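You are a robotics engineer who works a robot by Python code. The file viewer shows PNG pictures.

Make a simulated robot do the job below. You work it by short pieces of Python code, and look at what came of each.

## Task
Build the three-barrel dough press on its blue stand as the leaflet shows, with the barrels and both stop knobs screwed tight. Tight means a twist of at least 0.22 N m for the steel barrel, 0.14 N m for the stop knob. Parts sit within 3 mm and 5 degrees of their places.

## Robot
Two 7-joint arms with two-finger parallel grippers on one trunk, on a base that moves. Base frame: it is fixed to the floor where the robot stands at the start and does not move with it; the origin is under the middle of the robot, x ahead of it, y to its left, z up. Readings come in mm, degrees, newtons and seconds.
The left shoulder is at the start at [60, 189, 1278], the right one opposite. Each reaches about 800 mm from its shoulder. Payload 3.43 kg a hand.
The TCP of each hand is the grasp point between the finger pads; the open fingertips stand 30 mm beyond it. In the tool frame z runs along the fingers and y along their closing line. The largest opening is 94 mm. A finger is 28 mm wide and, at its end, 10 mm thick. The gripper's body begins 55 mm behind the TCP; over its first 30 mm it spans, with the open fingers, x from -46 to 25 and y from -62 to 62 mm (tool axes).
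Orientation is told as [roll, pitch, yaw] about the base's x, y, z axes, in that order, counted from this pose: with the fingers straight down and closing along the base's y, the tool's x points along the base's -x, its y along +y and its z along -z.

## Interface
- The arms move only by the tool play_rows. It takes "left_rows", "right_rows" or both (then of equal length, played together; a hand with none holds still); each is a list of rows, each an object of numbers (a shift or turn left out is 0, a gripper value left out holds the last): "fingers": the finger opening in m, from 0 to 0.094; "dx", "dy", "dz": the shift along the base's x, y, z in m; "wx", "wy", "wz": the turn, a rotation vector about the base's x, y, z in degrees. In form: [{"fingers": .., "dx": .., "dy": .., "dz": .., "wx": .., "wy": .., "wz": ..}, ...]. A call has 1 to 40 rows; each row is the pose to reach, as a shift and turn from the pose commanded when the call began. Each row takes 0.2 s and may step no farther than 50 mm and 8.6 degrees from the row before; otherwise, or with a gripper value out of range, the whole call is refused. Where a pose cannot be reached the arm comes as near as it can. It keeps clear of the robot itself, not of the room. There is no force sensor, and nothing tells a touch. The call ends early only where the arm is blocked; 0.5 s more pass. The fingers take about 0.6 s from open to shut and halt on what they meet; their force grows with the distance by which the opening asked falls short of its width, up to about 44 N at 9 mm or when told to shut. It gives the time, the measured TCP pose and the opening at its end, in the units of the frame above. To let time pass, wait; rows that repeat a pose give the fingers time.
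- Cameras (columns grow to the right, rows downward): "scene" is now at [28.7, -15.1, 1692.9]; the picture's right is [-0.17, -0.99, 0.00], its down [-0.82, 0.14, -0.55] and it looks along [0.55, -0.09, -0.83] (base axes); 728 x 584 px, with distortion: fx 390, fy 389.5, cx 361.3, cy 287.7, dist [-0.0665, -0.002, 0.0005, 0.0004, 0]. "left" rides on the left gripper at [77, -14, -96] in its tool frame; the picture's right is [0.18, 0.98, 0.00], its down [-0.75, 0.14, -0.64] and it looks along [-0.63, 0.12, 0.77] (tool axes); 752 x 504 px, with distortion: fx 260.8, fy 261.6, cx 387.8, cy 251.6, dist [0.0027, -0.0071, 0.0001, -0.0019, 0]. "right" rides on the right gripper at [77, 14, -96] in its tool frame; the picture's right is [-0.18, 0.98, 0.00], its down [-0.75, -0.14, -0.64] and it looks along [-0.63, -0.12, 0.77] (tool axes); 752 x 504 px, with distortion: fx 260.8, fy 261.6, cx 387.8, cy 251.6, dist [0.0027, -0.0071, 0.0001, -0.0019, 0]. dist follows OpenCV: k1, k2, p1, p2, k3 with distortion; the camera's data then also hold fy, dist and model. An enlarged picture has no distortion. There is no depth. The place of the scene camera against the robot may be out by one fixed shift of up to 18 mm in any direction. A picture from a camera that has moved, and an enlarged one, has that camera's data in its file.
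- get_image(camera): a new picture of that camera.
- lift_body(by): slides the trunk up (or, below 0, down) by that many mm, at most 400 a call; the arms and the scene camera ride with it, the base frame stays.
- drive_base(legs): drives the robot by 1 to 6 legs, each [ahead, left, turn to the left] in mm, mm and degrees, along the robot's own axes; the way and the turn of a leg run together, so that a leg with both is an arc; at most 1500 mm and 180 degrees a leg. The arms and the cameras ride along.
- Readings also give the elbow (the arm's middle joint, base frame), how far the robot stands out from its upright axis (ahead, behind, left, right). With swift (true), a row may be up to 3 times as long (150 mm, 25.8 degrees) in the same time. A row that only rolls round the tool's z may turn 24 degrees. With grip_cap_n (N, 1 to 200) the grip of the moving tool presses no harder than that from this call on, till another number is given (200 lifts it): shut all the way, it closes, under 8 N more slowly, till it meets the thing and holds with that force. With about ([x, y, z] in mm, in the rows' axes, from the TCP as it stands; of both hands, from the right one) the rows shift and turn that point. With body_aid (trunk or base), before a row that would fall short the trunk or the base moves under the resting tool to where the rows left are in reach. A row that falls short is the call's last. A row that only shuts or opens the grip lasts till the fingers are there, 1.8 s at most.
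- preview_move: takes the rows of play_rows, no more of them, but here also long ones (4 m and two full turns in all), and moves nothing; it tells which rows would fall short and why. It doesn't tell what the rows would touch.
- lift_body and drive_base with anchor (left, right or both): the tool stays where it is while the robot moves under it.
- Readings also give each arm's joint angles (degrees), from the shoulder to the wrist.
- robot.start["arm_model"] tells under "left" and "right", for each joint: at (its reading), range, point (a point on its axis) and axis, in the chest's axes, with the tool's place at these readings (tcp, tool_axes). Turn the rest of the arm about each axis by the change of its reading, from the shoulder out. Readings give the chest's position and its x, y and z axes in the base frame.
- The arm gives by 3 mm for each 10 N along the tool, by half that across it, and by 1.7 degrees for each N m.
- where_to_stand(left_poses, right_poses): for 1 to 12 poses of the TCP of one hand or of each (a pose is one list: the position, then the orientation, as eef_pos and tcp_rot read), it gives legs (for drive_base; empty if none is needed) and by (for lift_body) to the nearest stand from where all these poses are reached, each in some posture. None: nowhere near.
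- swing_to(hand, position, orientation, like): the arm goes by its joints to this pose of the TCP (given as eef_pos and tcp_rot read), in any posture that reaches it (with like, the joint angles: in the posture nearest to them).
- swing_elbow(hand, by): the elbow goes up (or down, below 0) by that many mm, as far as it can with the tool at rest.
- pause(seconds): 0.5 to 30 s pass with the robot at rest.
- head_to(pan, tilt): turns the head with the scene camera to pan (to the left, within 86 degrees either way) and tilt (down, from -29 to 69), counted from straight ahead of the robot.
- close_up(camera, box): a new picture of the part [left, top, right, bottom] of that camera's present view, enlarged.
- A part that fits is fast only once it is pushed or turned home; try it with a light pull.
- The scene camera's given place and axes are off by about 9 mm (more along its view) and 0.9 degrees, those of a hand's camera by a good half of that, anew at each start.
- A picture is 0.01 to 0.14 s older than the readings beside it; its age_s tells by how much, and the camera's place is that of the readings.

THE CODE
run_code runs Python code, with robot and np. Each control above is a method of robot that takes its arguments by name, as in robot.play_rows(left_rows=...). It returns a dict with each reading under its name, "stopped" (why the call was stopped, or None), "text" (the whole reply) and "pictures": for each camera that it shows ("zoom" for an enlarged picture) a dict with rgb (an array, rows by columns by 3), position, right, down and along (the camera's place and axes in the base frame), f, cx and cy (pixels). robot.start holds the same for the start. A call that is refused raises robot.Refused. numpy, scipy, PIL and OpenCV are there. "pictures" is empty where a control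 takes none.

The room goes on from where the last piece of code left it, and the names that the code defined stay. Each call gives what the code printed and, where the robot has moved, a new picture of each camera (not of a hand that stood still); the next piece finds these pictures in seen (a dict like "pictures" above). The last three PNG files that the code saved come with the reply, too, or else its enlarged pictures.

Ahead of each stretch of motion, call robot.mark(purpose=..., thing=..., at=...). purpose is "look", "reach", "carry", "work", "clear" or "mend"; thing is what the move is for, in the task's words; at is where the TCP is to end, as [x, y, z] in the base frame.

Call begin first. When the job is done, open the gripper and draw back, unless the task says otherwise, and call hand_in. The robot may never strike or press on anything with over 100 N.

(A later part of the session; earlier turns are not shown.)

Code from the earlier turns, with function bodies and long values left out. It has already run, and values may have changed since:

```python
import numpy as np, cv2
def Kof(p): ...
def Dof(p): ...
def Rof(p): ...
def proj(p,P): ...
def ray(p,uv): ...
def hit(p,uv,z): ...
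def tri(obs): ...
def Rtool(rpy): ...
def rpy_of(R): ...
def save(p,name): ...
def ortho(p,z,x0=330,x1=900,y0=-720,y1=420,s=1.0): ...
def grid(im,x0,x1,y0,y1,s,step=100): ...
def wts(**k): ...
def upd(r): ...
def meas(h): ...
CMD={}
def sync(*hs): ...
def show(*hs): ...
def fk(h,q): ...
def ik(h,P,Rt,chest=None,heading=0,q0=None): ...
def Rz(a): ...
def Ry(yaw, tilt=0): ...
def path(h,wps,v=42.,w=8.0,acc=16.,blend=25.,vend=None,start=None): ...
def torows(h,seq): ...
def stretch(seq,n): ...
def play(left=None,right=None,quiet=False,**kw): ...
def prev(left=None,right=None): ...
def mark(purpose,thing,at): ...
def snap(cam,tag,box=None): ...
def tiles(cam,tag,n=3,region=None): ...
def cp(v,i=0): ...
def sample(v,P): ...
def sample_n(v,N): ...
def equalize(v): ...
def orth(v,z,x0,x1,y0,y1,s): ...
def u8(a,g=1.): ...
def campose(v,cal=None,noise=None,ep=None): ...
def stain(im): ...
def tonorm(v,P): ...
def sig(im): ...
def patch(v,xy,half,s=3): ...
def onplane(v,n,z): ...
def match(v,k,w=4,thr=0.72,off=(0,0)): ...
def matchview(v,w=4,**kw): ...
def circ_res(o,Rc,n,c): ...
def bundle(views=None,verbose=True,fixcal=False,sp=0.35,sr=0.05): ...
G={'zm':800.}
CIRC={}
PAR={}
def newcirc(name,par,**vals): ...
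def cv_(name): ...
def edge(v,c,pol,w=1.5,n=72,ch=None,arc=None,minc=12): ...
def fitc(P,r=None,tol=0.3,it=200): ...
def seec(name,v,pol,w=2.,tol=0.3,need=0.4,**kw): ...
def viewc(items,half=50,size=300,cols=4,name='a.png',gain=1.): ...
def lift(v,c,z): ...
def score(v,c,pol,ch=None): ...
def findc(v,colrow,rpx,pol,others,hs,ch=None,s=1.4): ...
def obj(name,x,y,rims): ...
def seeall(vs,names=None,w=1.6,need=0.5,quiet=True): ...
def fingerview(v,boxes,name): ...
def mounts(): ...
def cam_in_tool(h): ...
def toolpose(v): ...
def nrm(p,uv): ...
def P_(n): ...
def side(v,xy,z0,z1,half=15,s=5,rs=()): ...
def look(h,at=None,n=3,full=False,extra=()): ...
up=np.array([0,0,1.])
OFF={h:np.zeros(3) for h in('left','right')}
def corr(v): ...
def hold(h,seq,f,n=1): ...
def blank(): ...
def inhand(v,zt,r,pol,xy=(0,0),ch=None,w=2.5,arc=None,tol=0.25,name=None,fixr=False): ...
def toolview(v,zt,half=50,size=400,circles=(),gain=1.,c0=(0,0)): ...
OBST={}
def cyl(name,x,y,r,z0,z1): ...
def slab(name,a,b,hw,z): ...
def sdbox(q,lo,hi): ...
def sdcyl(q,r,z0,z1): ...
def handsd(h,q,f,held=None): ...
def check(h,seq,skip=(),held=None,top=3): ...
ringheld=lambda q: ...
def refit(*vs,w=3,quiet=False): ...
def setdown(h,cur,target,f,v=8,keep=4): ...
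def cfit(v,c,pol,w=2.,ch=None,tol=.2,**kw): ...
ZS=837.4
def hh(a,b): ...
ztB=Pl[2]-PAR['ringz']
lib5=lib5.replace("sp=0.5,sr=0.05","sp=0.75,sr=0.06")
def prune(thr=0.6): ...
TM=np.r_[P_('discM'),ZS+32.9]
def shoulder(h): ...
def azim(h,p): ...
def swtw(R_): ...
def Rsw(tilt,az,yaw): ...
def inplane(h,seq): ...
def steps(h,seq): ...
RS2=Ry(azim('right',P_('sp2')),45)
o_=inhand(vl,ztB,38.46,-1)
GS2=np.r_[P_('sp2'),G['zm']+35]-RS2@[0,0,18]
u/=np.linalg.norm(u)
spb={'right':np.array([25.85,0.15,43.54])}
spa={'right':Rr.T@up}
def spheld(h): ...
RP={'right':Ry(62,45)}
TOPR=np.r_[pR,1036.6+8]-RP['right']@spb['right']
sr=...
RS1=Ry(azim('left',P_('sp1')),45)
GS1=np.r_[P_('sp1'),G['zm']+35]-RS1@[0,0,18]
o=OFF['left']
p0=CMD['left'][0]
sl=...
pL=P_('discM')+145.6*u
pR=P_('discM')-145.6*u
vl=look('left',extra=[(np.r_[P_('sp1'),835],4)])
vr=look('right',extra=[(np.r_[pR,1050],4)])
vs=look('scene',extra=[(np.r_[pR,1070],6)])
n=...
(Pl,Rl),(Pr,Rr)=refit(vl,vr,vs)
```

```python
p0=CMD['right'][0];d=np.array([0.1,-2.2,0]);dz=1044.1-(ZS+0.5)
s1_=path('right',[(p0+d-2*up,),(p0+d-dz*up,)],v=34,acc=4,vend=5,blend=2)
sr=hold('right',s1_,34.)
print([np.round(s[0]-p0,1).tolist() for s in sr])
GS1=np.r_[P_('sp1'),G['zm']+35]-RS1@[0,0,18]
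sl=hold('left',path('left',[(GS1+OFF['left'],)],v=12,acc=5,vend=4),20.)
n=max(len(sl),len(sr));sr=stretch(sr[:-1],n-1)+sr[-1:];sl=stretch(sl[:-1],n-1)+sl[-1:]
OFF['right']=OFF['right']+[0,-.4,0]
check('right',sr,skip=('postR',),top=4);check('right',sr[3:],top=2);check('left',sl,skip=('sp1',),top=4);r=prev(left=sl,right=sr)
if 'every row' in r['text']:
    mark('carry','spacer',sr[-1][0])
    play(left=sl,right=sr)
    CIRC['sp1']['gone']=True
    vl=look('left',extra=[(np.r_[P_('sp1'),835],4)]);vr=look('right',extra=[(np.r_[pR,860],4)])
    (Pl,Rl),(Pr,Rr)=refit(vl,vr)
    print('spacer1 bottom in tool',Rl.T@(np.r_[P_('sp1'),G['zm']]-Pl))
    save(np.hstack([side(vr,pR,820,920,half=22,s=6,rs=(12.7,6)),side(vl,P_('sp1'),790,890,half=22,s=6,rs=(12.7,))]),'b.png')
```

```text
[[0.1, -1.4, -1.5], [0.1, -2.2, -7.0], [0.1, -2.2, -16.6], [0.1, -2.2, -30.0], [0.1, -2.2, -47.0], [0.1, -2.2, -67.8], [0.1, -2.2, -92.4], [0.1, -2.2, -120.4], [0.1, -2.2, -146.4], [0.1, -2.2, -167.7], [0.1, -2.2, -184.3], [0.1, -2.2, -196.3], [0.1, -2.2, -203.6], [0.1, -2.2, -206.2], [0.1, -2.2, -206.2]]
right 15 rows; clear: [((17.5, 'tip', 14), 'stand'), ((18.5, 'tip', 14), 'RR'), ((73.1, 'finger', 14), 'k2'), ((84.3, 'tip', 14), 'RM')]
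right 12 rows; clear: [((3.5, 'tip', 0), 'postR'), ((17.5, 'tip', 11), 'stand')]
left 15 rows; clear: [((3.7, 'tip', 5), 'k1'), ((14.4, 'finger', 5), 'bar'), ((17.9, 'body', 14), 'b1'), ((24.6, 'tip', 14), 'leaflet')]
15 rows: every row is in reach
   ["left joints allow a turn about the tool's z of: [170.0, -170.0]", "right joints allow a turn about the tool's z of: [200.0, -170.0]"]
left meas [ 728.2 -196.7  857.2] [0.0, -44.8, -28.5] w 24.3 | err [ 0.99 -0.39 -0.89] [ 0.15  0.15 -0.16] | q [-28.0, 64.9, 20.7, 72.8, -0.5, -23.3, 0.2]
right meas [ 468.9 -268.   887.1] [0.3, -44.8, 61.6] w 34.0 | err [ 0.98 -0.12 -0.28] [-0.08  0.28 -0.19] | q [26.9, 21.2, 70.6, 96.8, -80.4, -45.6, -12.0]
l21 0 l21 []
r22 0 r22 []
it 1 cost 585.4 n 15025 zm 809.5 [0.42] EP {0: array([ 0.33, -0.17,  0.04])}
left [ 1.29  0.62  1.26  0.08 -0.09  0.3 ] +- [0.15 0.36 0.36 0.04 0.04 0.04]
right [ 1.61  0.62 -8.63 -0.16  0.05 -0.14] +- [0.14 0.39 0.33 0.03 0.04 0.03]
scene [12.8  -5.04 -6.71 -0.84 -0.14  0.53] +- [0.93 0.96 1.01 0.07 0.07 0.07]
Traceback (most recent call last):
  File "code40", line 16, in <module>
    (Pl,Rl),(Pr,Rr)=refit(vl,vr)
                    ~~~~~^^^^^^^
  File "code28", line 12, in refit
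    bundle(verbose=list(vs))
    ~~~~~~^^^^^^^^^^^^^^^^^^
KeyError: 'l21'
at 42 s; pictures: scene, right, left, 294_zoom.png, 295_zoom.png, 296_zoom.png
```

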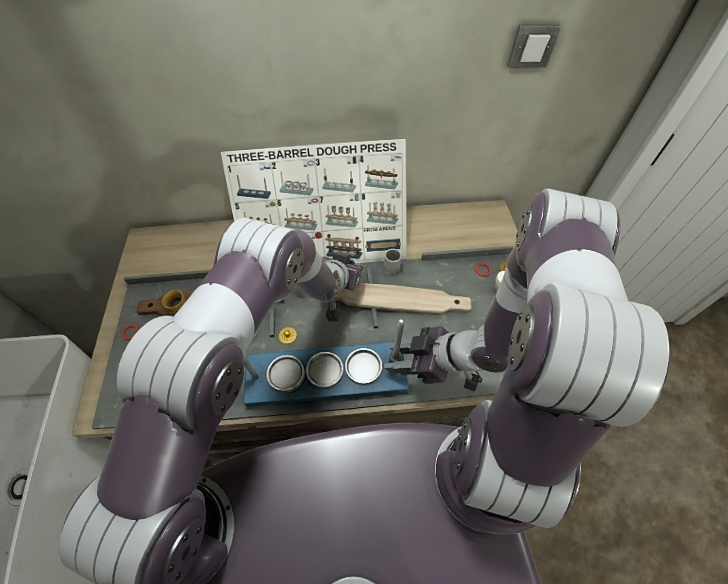

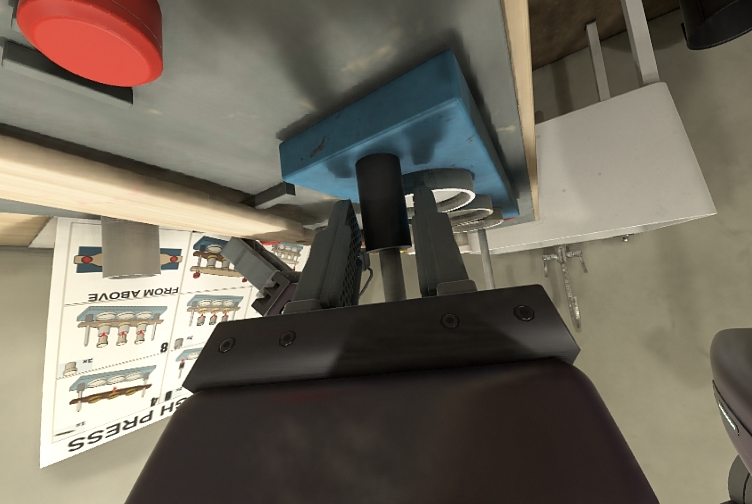

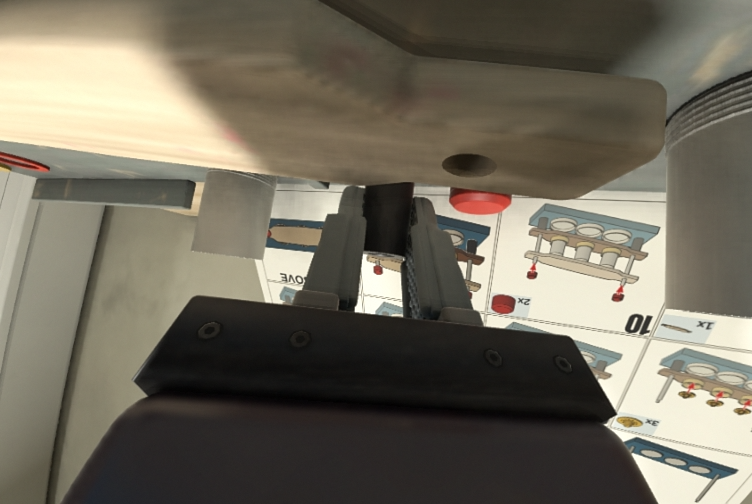

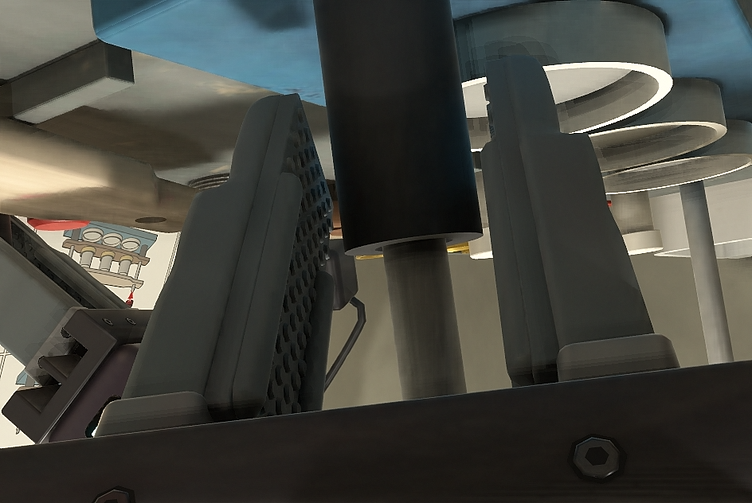

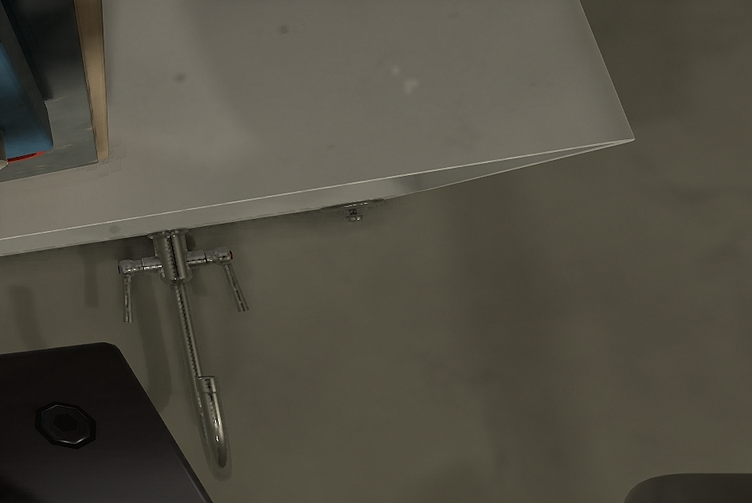

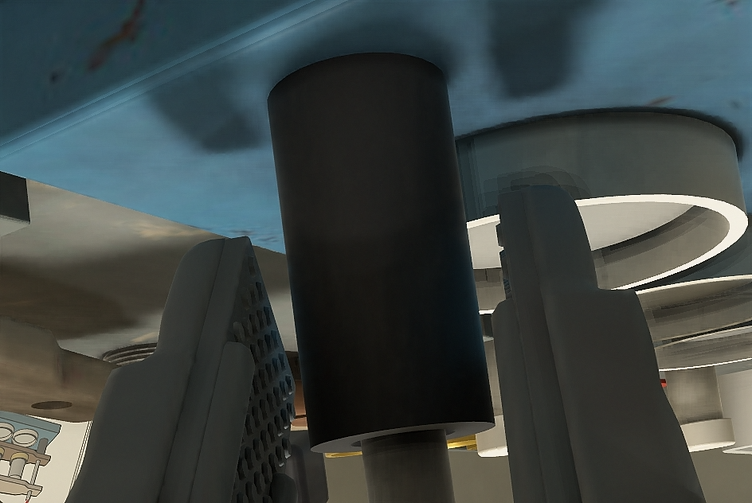

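```python
lib5=lib5.replace("print(' ',v,NOISE[v],","print(' ',v,NOISE.get(v),");open('lib5.py','w').write(lib5);exec(lib5)
Pl,Rl=corr(vl);Pr,Rr=corr(vr)
spb['left']=Rl.T@(np.r_[P_('sp1'),G['zm']]-Pl);spa['left']=Rl.T@up;print(spb,spa)
spb['left'][1]=0
OBST.pop('sp1');cyl('SR',*pR,12.7,ZS,ZS+50)
RP['left']=Ry(-72,45)
o=OFF['left'];p0=CMD['left'][0];TOPL=np.r_[pL,1036.4+8]-RP['left']@spb['left']
sl=path('left',[(p0+[-3,2,50],),(p0+[-50,30,170],Ry(-35,45)),(TOPL+[70,-10,24]+o,Ry(-62,45)),(TOPL+[0,0,8]+o,RP['left']),(TOPL+o,)],blend=40,vend=5)
p0=CMD['right'][0];Rc=CMD['right'][1];W1=np.array([545,-410,975.]);W2=np.array([610,-490,960.])
sr=path('right',[(p0-Rc@[0,0,45],),(p0+[0,-85,70],Rsw(43,42,48)),(W1,Rsw(36,azim('right',W1),5)),(W2,Rsw(0,0,-20))],blend=25,vend=10,v=46,w=8.0)
k=next(i for i,s in enumerate(sr) if swtw(s[1])[0]<33);sr=sr[:k]+inplane('right',sr[k:])
print(steps('right',sr),steps('left',sl));check('left',sl,held=spheld('left'),top=6);check('right',sr,top=5);hh(sl,sr);prev(left=sl,right=sr)
save(np.hstack([side(vr,pR,820,920,half=22,s=6,rs=(12.7,6)),side(vl,P_('sp1'),790,890,half=22,s=6,rs=(12.7,))]),'b.png')
```

```text
l21 tcp [ 727.45 -196.1   856.18] [  0.02 -44.85 -28.47] off [-0.25 -0.22  1.91] rot off [-0.14 -0.1   0.12]
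r22 tcp [ 469.04 -266.31  886.36] [  0.29 -44.78  61.56] off [-1.12 -1.56  1.02] rot off [ 0.1  -0.29  0.23]
{'right': array([25.85,  0.15, 43.54]), 'left': array([23.08, -1.27, 42.89])} {'right': array([-0.71,  0.  , -0.71]), 'left': array([-0.71,  0.  , -0.71])}
(np.float64(32.8), np.float64(7.7)) (np.float64(41.0), np.float64(4.4))
left 18 rows; clear: [((7.4, 'held', 17), 'postL'), ((9.8, 'finger', 0), 'k1'), ((13.1, 'held', 1), 'bar'), ((17.3, 'body', 0), 'b1'), ((22.4, 'held', 0), 'leaflet'), ((40.4, 'cam', 0), 'stand')]
right 19 rows; clear: [((4.2, 'tip', 0), 'SR'), ((10.6, 'tip', 1), 'postR'), ((18.7, 'tip', 0), 'stand'), ((21.4, 'tip', 0), 'RR'), ((67.5, 'tip', 18), 'p3')]
hands gap 115.4
19 rows: every row is in reach
at 42 s; pictures: scene, b.png
```

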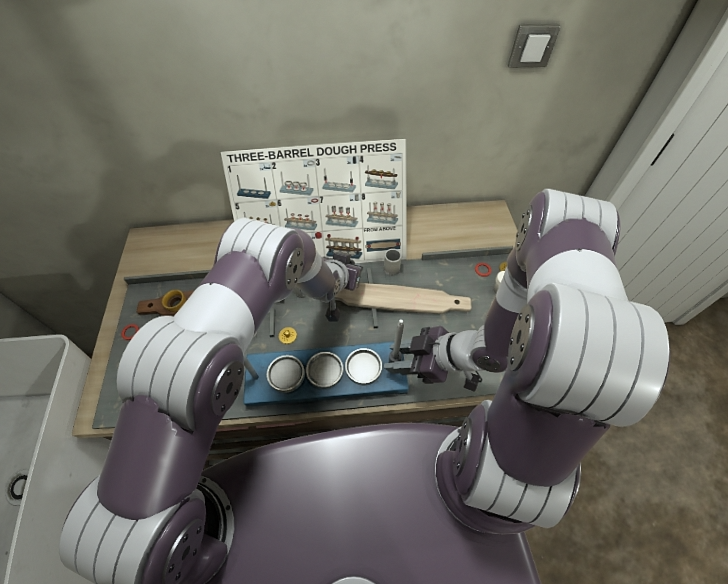

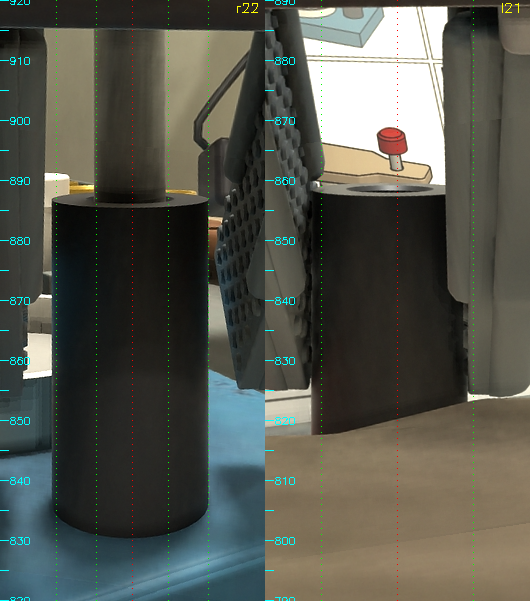

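```python
mark('carry','spacer',TOPL)
play(left=sl,right=sr)
vl=look('left',extra=[(np.r_[pL,1050],4)]);vr=look('right',extra=[(np.r_[P_('d3'),820],5)])
vs=look('scene',extra=[(np.r_[pL,1070],6)])
CIRC['tR']['gone']=False
(Pl,Rl),(Pr,Rr)=refit(vl,vr,vs)
print('spacer bottom',Pl+Rl@spb['left'],'axis',Rl@spa['left'],'post',pL,P_('tL'))
save(np.hstack([side(vl,pL,990,1100,half=22,s=6,rs=(12.7,6)),side(vs,pL,990,1100,half=22,s=6,rs=(12.7,6))]),'b.png')
viewc([(vs,np.r_[pL,(Pl+Rl@spb['left'])[2]+50,12.7,6.55],'',25),(vs,np.r_[pR,1036.3,3,6],'',25)],cols=2,size=400,gain=1.5)
```

```text
["left joints allow a turn about the tool's z of: [210.0, -140.0]", "right joints allow a turn about the tool's z of: [170.0, -160.0]"]
left meas [ 496.    49.9 1092.4] [-0.1, -45.0, -71.9] w 24.3 | err [ 0.69  1.25 -0.55] [-0.02  0.07  0.03] | q [24.9, 11.4, 15.3, 133.3, -114.4, -50.5, 26.1]
right meas [ 610.5 -488.8  959.8] [0.1, 0.0, -20.4] w 34.0 | err [ 0.5  1.2 -0.2] [ 0.09 -0.03 -0.4 ] | q [25.5, 33.1, 34.9, 74.3, 0.0, 37.7, -5.2]
l23 15 l23 ['d2', 'b1o', 'b1i', 'b2o', 'b2i', 'bhR', 'RRo', 'RRi', 'RMo', 'RMi']
r24 9 r24 ['g3o', 'b3o', 'b3i', 'bhR']
s25 28 s25 ['d1', 'd2', 'p1', 'sockMo', 'sockMi', 'sockRo', 'sockRi', 'hR', 'bhR', 'RLo', 'RLi', 'RRo', 'RRi', 'RMo', 'RMi', 'tR']
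it 9 cost 757.5 n 16980 zm 809.46 [0.38] EP {0: array([ 0.4 , -0.34,  0.04])}
left [ 1.38  0.58  1.27  0.1  -0.09  0.3 ] +- [0.14 0.35 0.31 0.03 0.04 0.03]
right [ 1.58  0.58 -8.62 -0.14  0.08 -0.15] +- [0.14 0.36 0.32 0.03 0.04 0.03]
scene [12.74 -5.27 -6.72 -0.85 -0.13  0.52] +- [0.83 0.87 0.93 0.06 0.06 0.06]
  l23 [ 0.35  0.3  -0.23  0.03 -0.05 -0.06] {'lm': (30, 0.43), 'c': (595, 0.09)}
  r24 [-0.68  0.66 -0.08  0.04  0.02  0.16] {'lm': (18, 0.37), 'c': (219, 0.16)}
  s25 [ 0.6   0.53  1.01  0.01  0.11 -0.04] {'lm': (56, 1.03), 'c': (1019, 0.22)}
l23 tcp [ 495.66   49.13 1092.57] [ -0.11 -44.97 -71.73] off [-0.34 -0.48  0.38] rot off [-0.01 -0.08 -0.19]
r24 tcp [ 611.84 -488.22  959.67] [ -0.03   0.04 -20.19] off [-1.84 -1.78  0.33] rot off [ 0.01 -0.04  0.19]
spacer bottom [ 499.96   35.83 1045.92] axis [0. 0. 1.] post [499.89  35.55] [499.9   35.84]
at 46 s; pictures: scene, right, left, b.png, a.png
```

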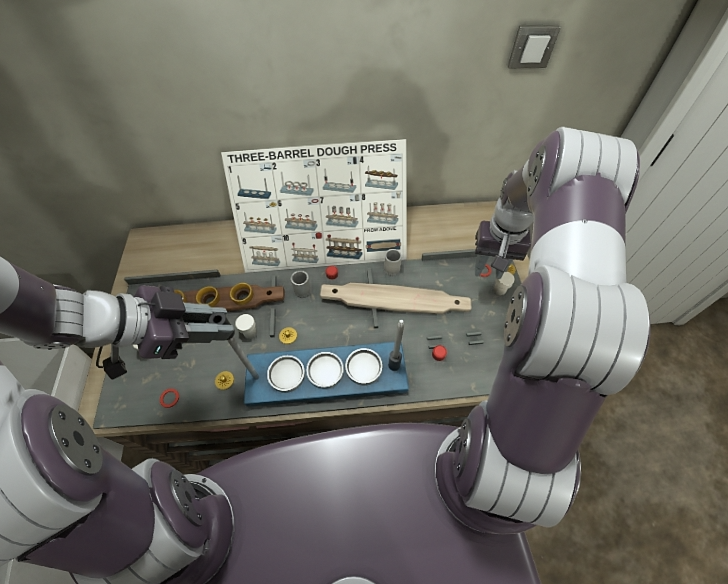

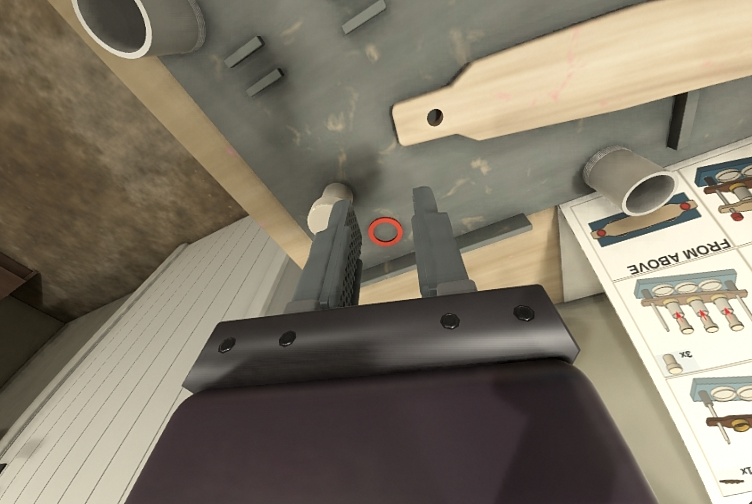

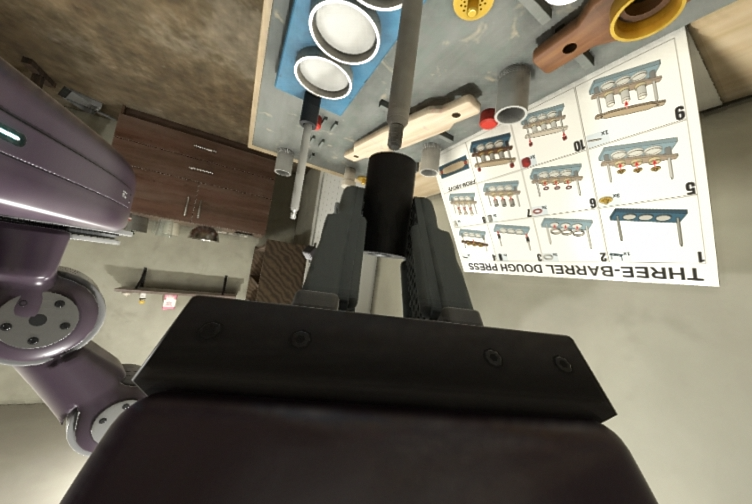

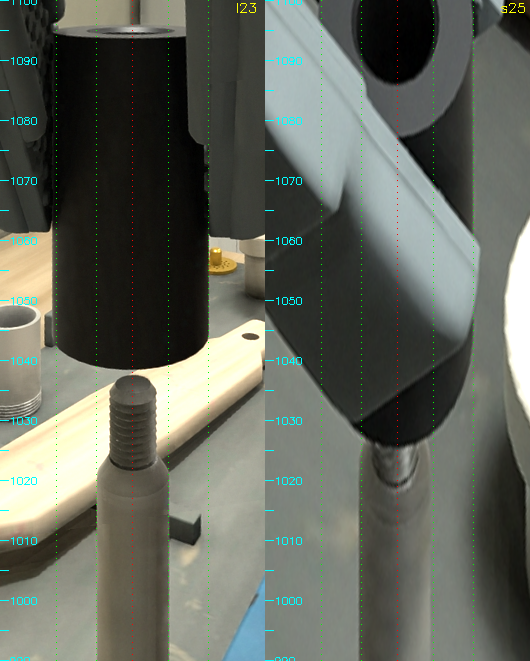

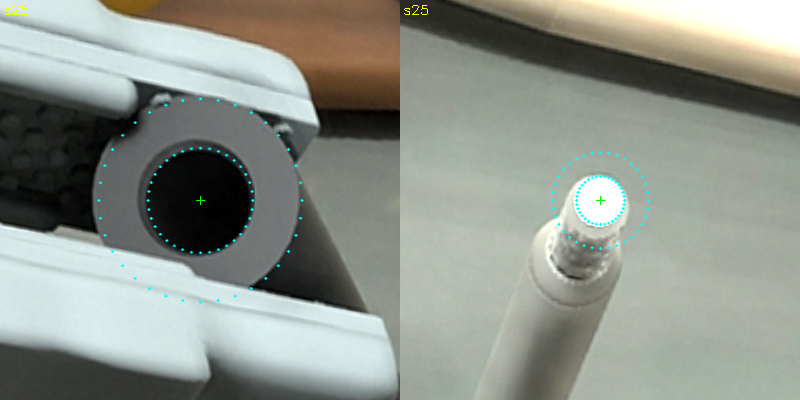

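```python
p0=CMD['left'][0];d=np.array([0.1,-0.3,0]);dz=1045.0-(ZS+0.6)
sl=hold('left',path('left',[(p0+d-2*up,),(p0+d-dz*up,)],v=34,acc=4,vend=5,blend=2),34.)
check('left',sl,skip=('postL',),top=4);r=prev(left=sl)
if 'every row' in r['text']:
    mark('carry','spacer',sl[-1][0])
    play(left=sl)
    vl=look('left',extra=[(np.r_[pL,860],4)])
    (Pl,Rl),=refit(vl)
    save(np.hstack([side(vl,pL,820,920,half=22,s=6,rs=(12.7,6))]),'b.png')
ims=[side(v,P_('d1'),800,840,half=25,s=9,rs=(5,20.5)) for v in('l10','l12','r19')]
save(np.hstack(ims),'c.png')
viewc([(v,np.r_[P_('sockM'),z,22.9,21.5,15],'z%d'%z,32) for v in('l3','l10','s2') for z in(846,836,825)],cols=3,size=400,gain=1.3)
```

```text
left 15 rows; clear: [((16.0, 'tip', 14), 'stand'), ((18.2, 'tip', 14), 'RL'), ((56.8, 'finger', 14), 'd1'), ((69.0, 'finger', 14), 'p1')]
15 rows: every row is in reach
   ["left joints allow a turn about the tool's z of: [190.0, -190.0]"]
left meas [496.9  48.9 884.5] [-0.1, -44.9, -72.1] w 34.6 | err [ 1.49  0.55 -1.45] [ 0.07  0.1  -0.17] | q [24.7, 43.0, 38.7, 108.1, -86.8, -44.7, -13.9]
l26 2 l26 ['d1']
it 2 cost 758.5 n 17029 zm 809.42 [0.37] EP {0: array([ 0.36, -0.33,  0.03])}
left [ 1.42  0.58  1.35  0.1  -0.09  0.29] +- [0.13 0.35 0.29 0.03 0.04 0.03]
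right [ 1.57  0.55 -8.62 -0.14  0.09 -0.15] +- [0.14 0.36 0.32 0.03 0.04 0.03]
scene [12.73 -5.28 -6.75 -0.85 -0.13  0.52] +- [0.83 0.87 0.93 0.06 0.06 0.06]
  l26 [ 0.13 -0.44 -0.29  0.01  0.    0.  ] {'lm': (4, 0.31), 'c': (39, 0.08)}
l26 tcp [495.87  48.05 885.34] [ -0.12 -44.91 -71.98] off [-0.46  0.3   0.61] rot off [-0.06 -0.11  0.07]
at 49 s; pictures: scene, left, b.png, c.png, a.png
```

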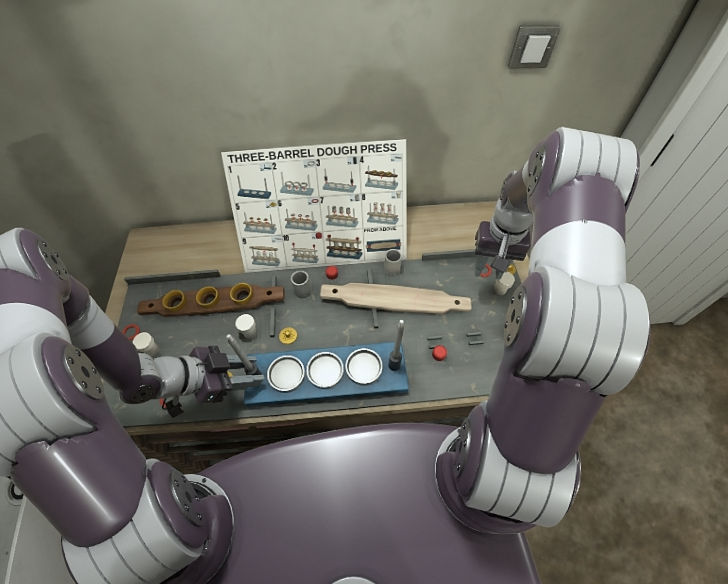

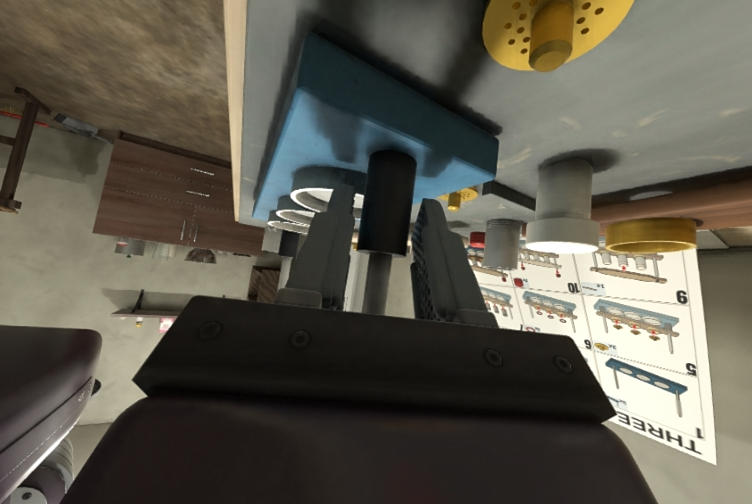

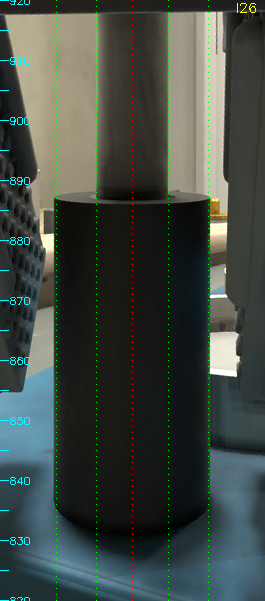

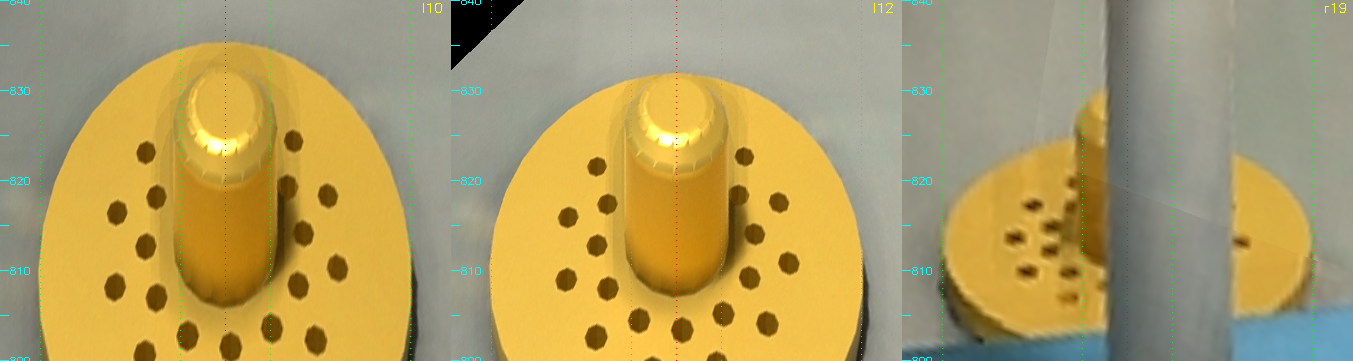

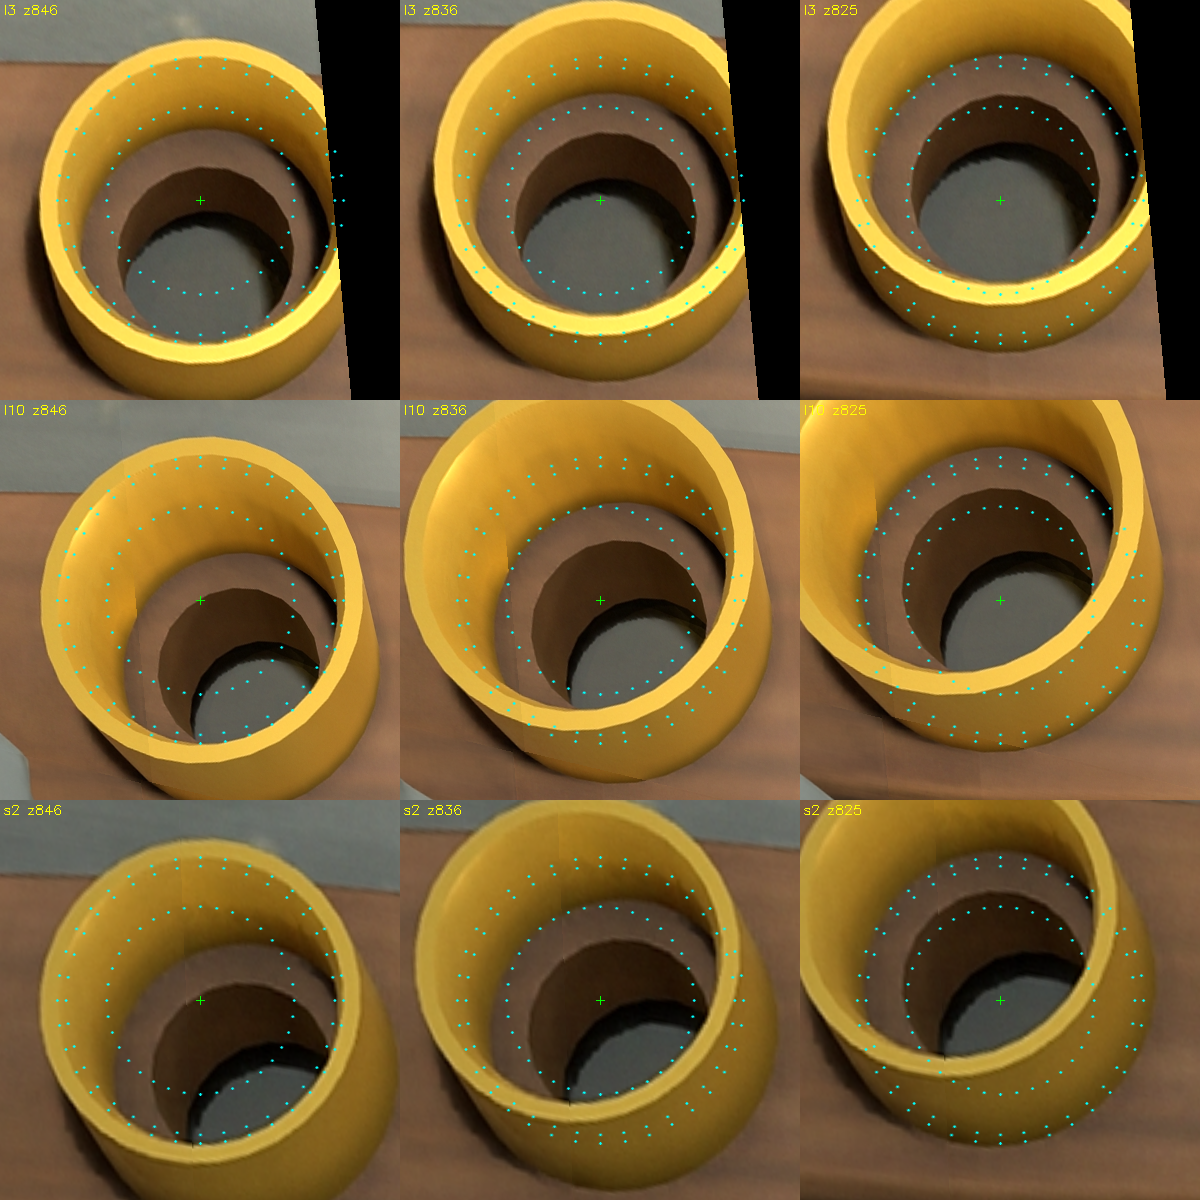

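```python
cyl('SL',*pL,12.7,ZS,ZS+50)
cM=P_('sockM');uc=P_('sockL')-P_('sockR');uc/=np.linalg.norm(uc);YC=np.degrees(np.arctan2(-uc[0],uc[1]));print(cM,(P_('hL')+P_('hR'))/2,YC,np.linalg.norm(P_('sockL')-P_('sockR'))/2,PAR['carz'],PAR['sockz'])
uh=P_('hL')-P_('hR');print(np.linalg.norm(uh),np.degrees(np.arctan2(-uh[0],uh[1])))
b=(660,780,-50,340,4)
save(np.vstack([grid(u8(orth(v,827.5,*b),1.2),*b,20) for v in('s2','l3')]),'a.png')
RC=Ry(-90+YC);GC=np.r_[cM,G['zm']+33]
o=OFF['left'];p0=CMD['left'][0];Rc=CMD['left'][1];W1=np.array([600,175,985.])
sl=path('left',[(p0-Rc@[0,0,45],),(p0+[15,85,75],Rsw(43,-45,-72)),(W1,Rsw(37,azim('left',W1),-74),55),(GC+[-10,0,95]+o,Rsw(0,0,-90+YC),78),(GC+[0,0,45]+o,RC)],blend=25,vend=8,v=44,w=8.0)
k=next(i for i,s in enumerate(sl) if swtw(s[1])[0]<35.5);sl=sl[:k]+inplane('left',sl[k:])
print(steps('left',sl));check('left',sl,top=6);prev(left=sl)
```

```text
[719.92 144.85] [722.73 144.5 ] -3.2997827905401143 81.04171509606849 824.8549076138195 845.7908905747452
289.6861859476644 -3.1772424377625814
(np.float64(29.7), np.float64(21.4))
left 19 rows; clear: [((3.9, 'tip', 1), 'SL'), ((10.3, 'tip', 1), 'postL'), ((17.0, 'tip', 18), 'sockM'), ((17.8, 'tip', 0), 'stand'), ((20.4, 'tip', 0), 'RL'), ((32.4, 'tip', 18), 'car')]
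19 rows: every row is in reach
at 49 s; pictures: scene, a.png
```

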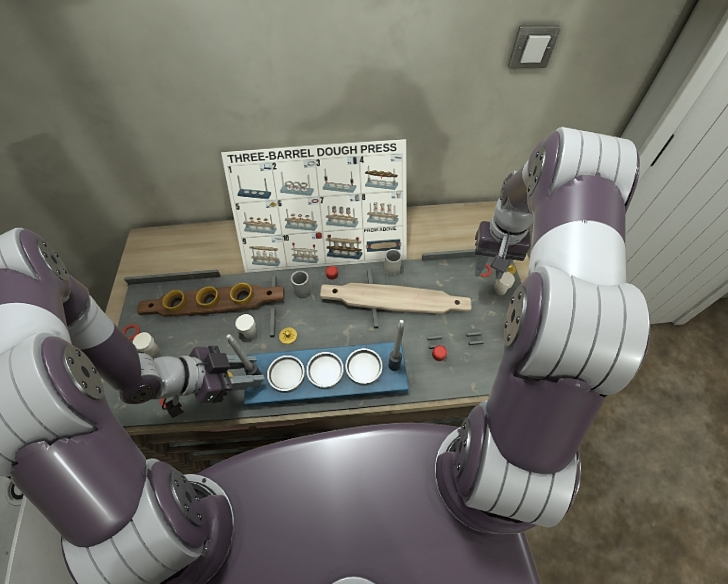

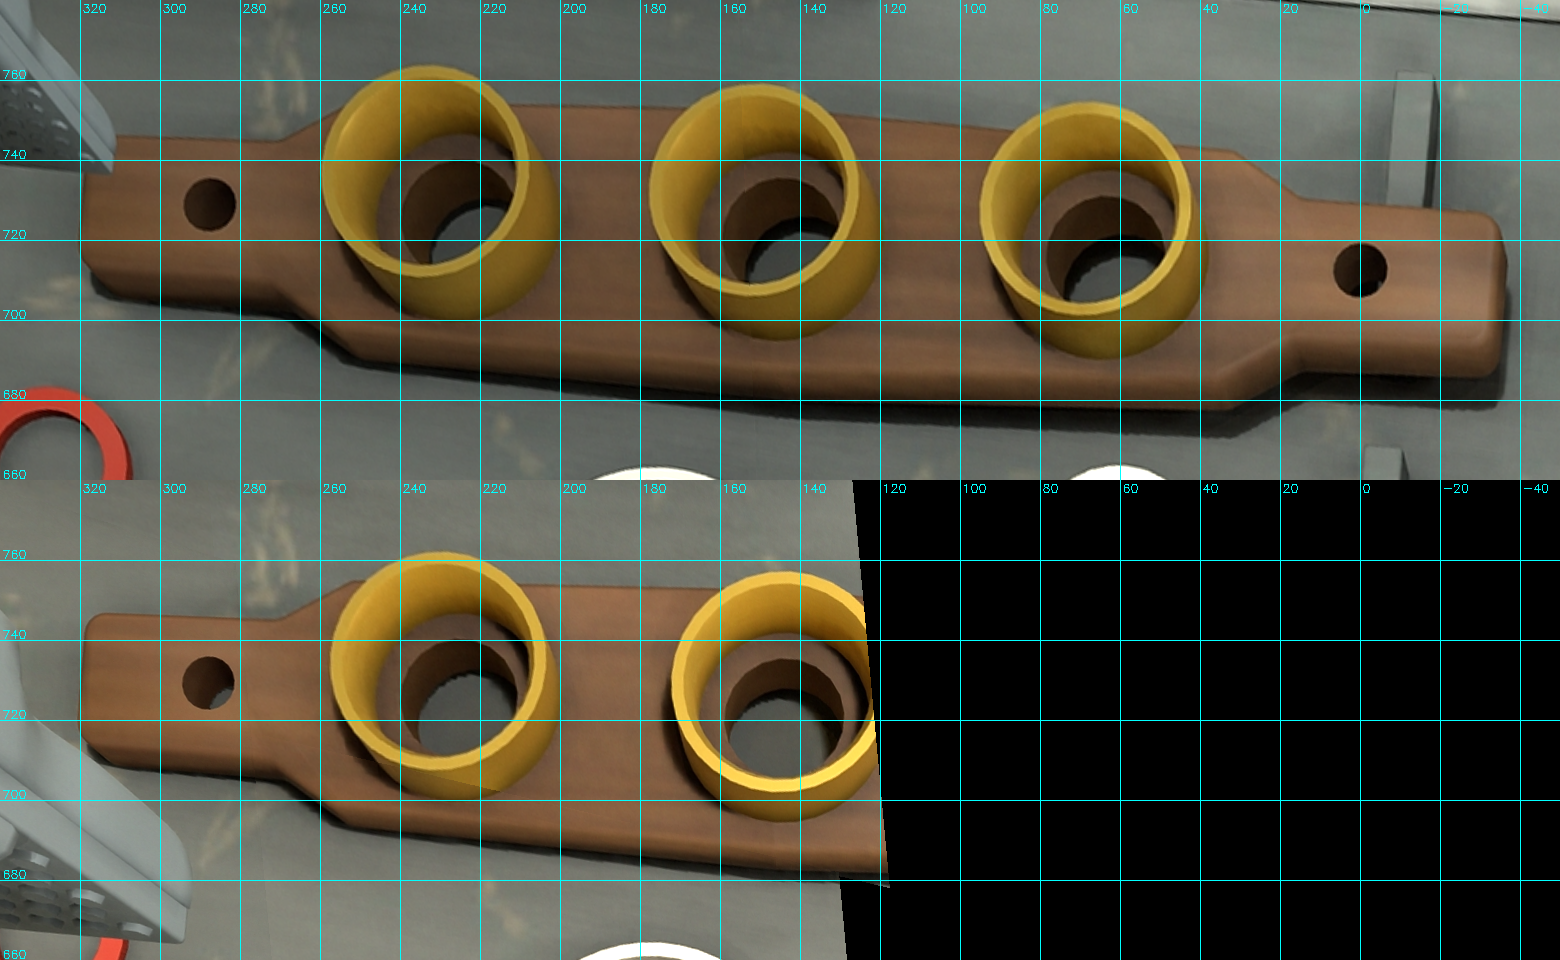

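```python
def swpath(h,wps,n=8,**kw):
    """waypoints (pos, tilt, azimuth offset from the arm's plane, yaw, fingers)"""
    p,R_,f=CMD[h];t,az,yaw=swtw(R_);da=((az-azim(h,p)+180)%360-180) if t>0.5 else 0
    prev_=np.r_[p,t,da,yaw,f];out=[]
    for w in wps:
        cur=prev_.copy();cur[:3]=w[0]
        for i,x in enumerate(w[1:]):
            if x is not None: cur[3+i]=x
        for s in np.arange(1,n+1)/n:
            c=prev_+(cur-prev_)*s;out.append((c[:3],Rsw(c[3],azim(h,c[:3])+c[4],c[5]),c[6]))
        prev_=cur
    return path(h,out,**kw)
sl=swpath('left',[(p0-Rc@[0,0,45],),(p0+[15,85,75],43,-60),(W1,35,0,-76,55),(GC+[-10,0,95]+o,0,0,-90+YC,78),(GC+[0,0,45]+o,)],blend=25,vend=8,v=44,w=8.0)
print(steps('left',sl));check('left',sl,top=6);r=prev(left=sl)
if 'every row' in r['text'] and steps('left',sl)[1]<8.6:
    mark('reach','carrier',GC)
    play(left=sl)
    vl=look('left');(Pl,Rl),=refit(vl)
    print({k:P_(k) for k in('sockL','sockM','sockR','hL','hR')},PAR['sockz'],PAR['sockR'],PAR['sockr'],PAR['carz'])
    viewc([(vl,np.r_[P_('sock'+n),z,*rs],'z%.1f'%z,42) for n in 'ML' for z,rs in((PAR['sockz'],(25.7,22.9)),(827.5,(15,21.5,32.5)))],cols=2,size=500,gain=1.2)
```

```text
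(np.float64(39.9), np.float64(7.7))
left 19 rows; clear: [((2.8, 'tip', 1), 'SL'), ((9.0, 'tip', 1), 'postL'), ((17.0, 'tip', 18), 'sockM'), ((17.6, 'tip', 0), 'stand'), ((20.1, 'tip', 0), 'RL'), ((32.4, 'tip', 18), 'car')]
19 rows: every row is in reach
   ["left joints allow a turn about the tool's z of: [70.0, -270.0]"]
left meas [719.8 146.4 886.3] [0.0, 0.0, -93.5] w 78.6 | err [ 0.33  1.25 -1.73] [ 0.   0.  -0.2] | q [7.7, 56.9, 28.2, 50.7, 0.0, 44.1, -101.1]
l27 3 l27 ['d1', 'sockLo']
it 3 cost 772.2 n 17136 zm 809.43 [0.36] EP {0: array([ 0.4 , -0.42,  0.04])}
left [ 1.49  0.49  1.35  0.1  -0.08  0.29] +- [0.13 0.33 0.29 0.03 0.03 0.03]
right [ 1.57  0.51 -8.58 -0.14  0.09 -0.16] +- [0.14 0.36 0.31 0.03 0.04 0.03]
scene [12.78 -5.24 -6.53 -0.85 -0.14  0.51] +- [0.83 0.86 0.9  0.06 0.06 0.06]
  l27 [ 0.48  0.34 -0.11 -0.   -0.02 -0.02] {'lm': (6, 0.82), 'c': (95, 0.22)}
l27 tcp [718.68 144.88 887.36] [ -0.04  -0.   -93.5 ] off [0.78 0.27 0.68] rot off [ 0.   -0.04  0.2 ]
{'sockL': array([724.97, 225.66]), 'sockM': array([720.04, 144.85]), 'sockR': array([715.65,  63.8 ]), 'hL': array([730.62, 289.03]), 'hR': array([714.6 ,  -0.16])} 845.3939020662267 25.71144865014266 22.904327709188824 824.8095639852618
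at 53 s; pictures: scene, left, a.png
```

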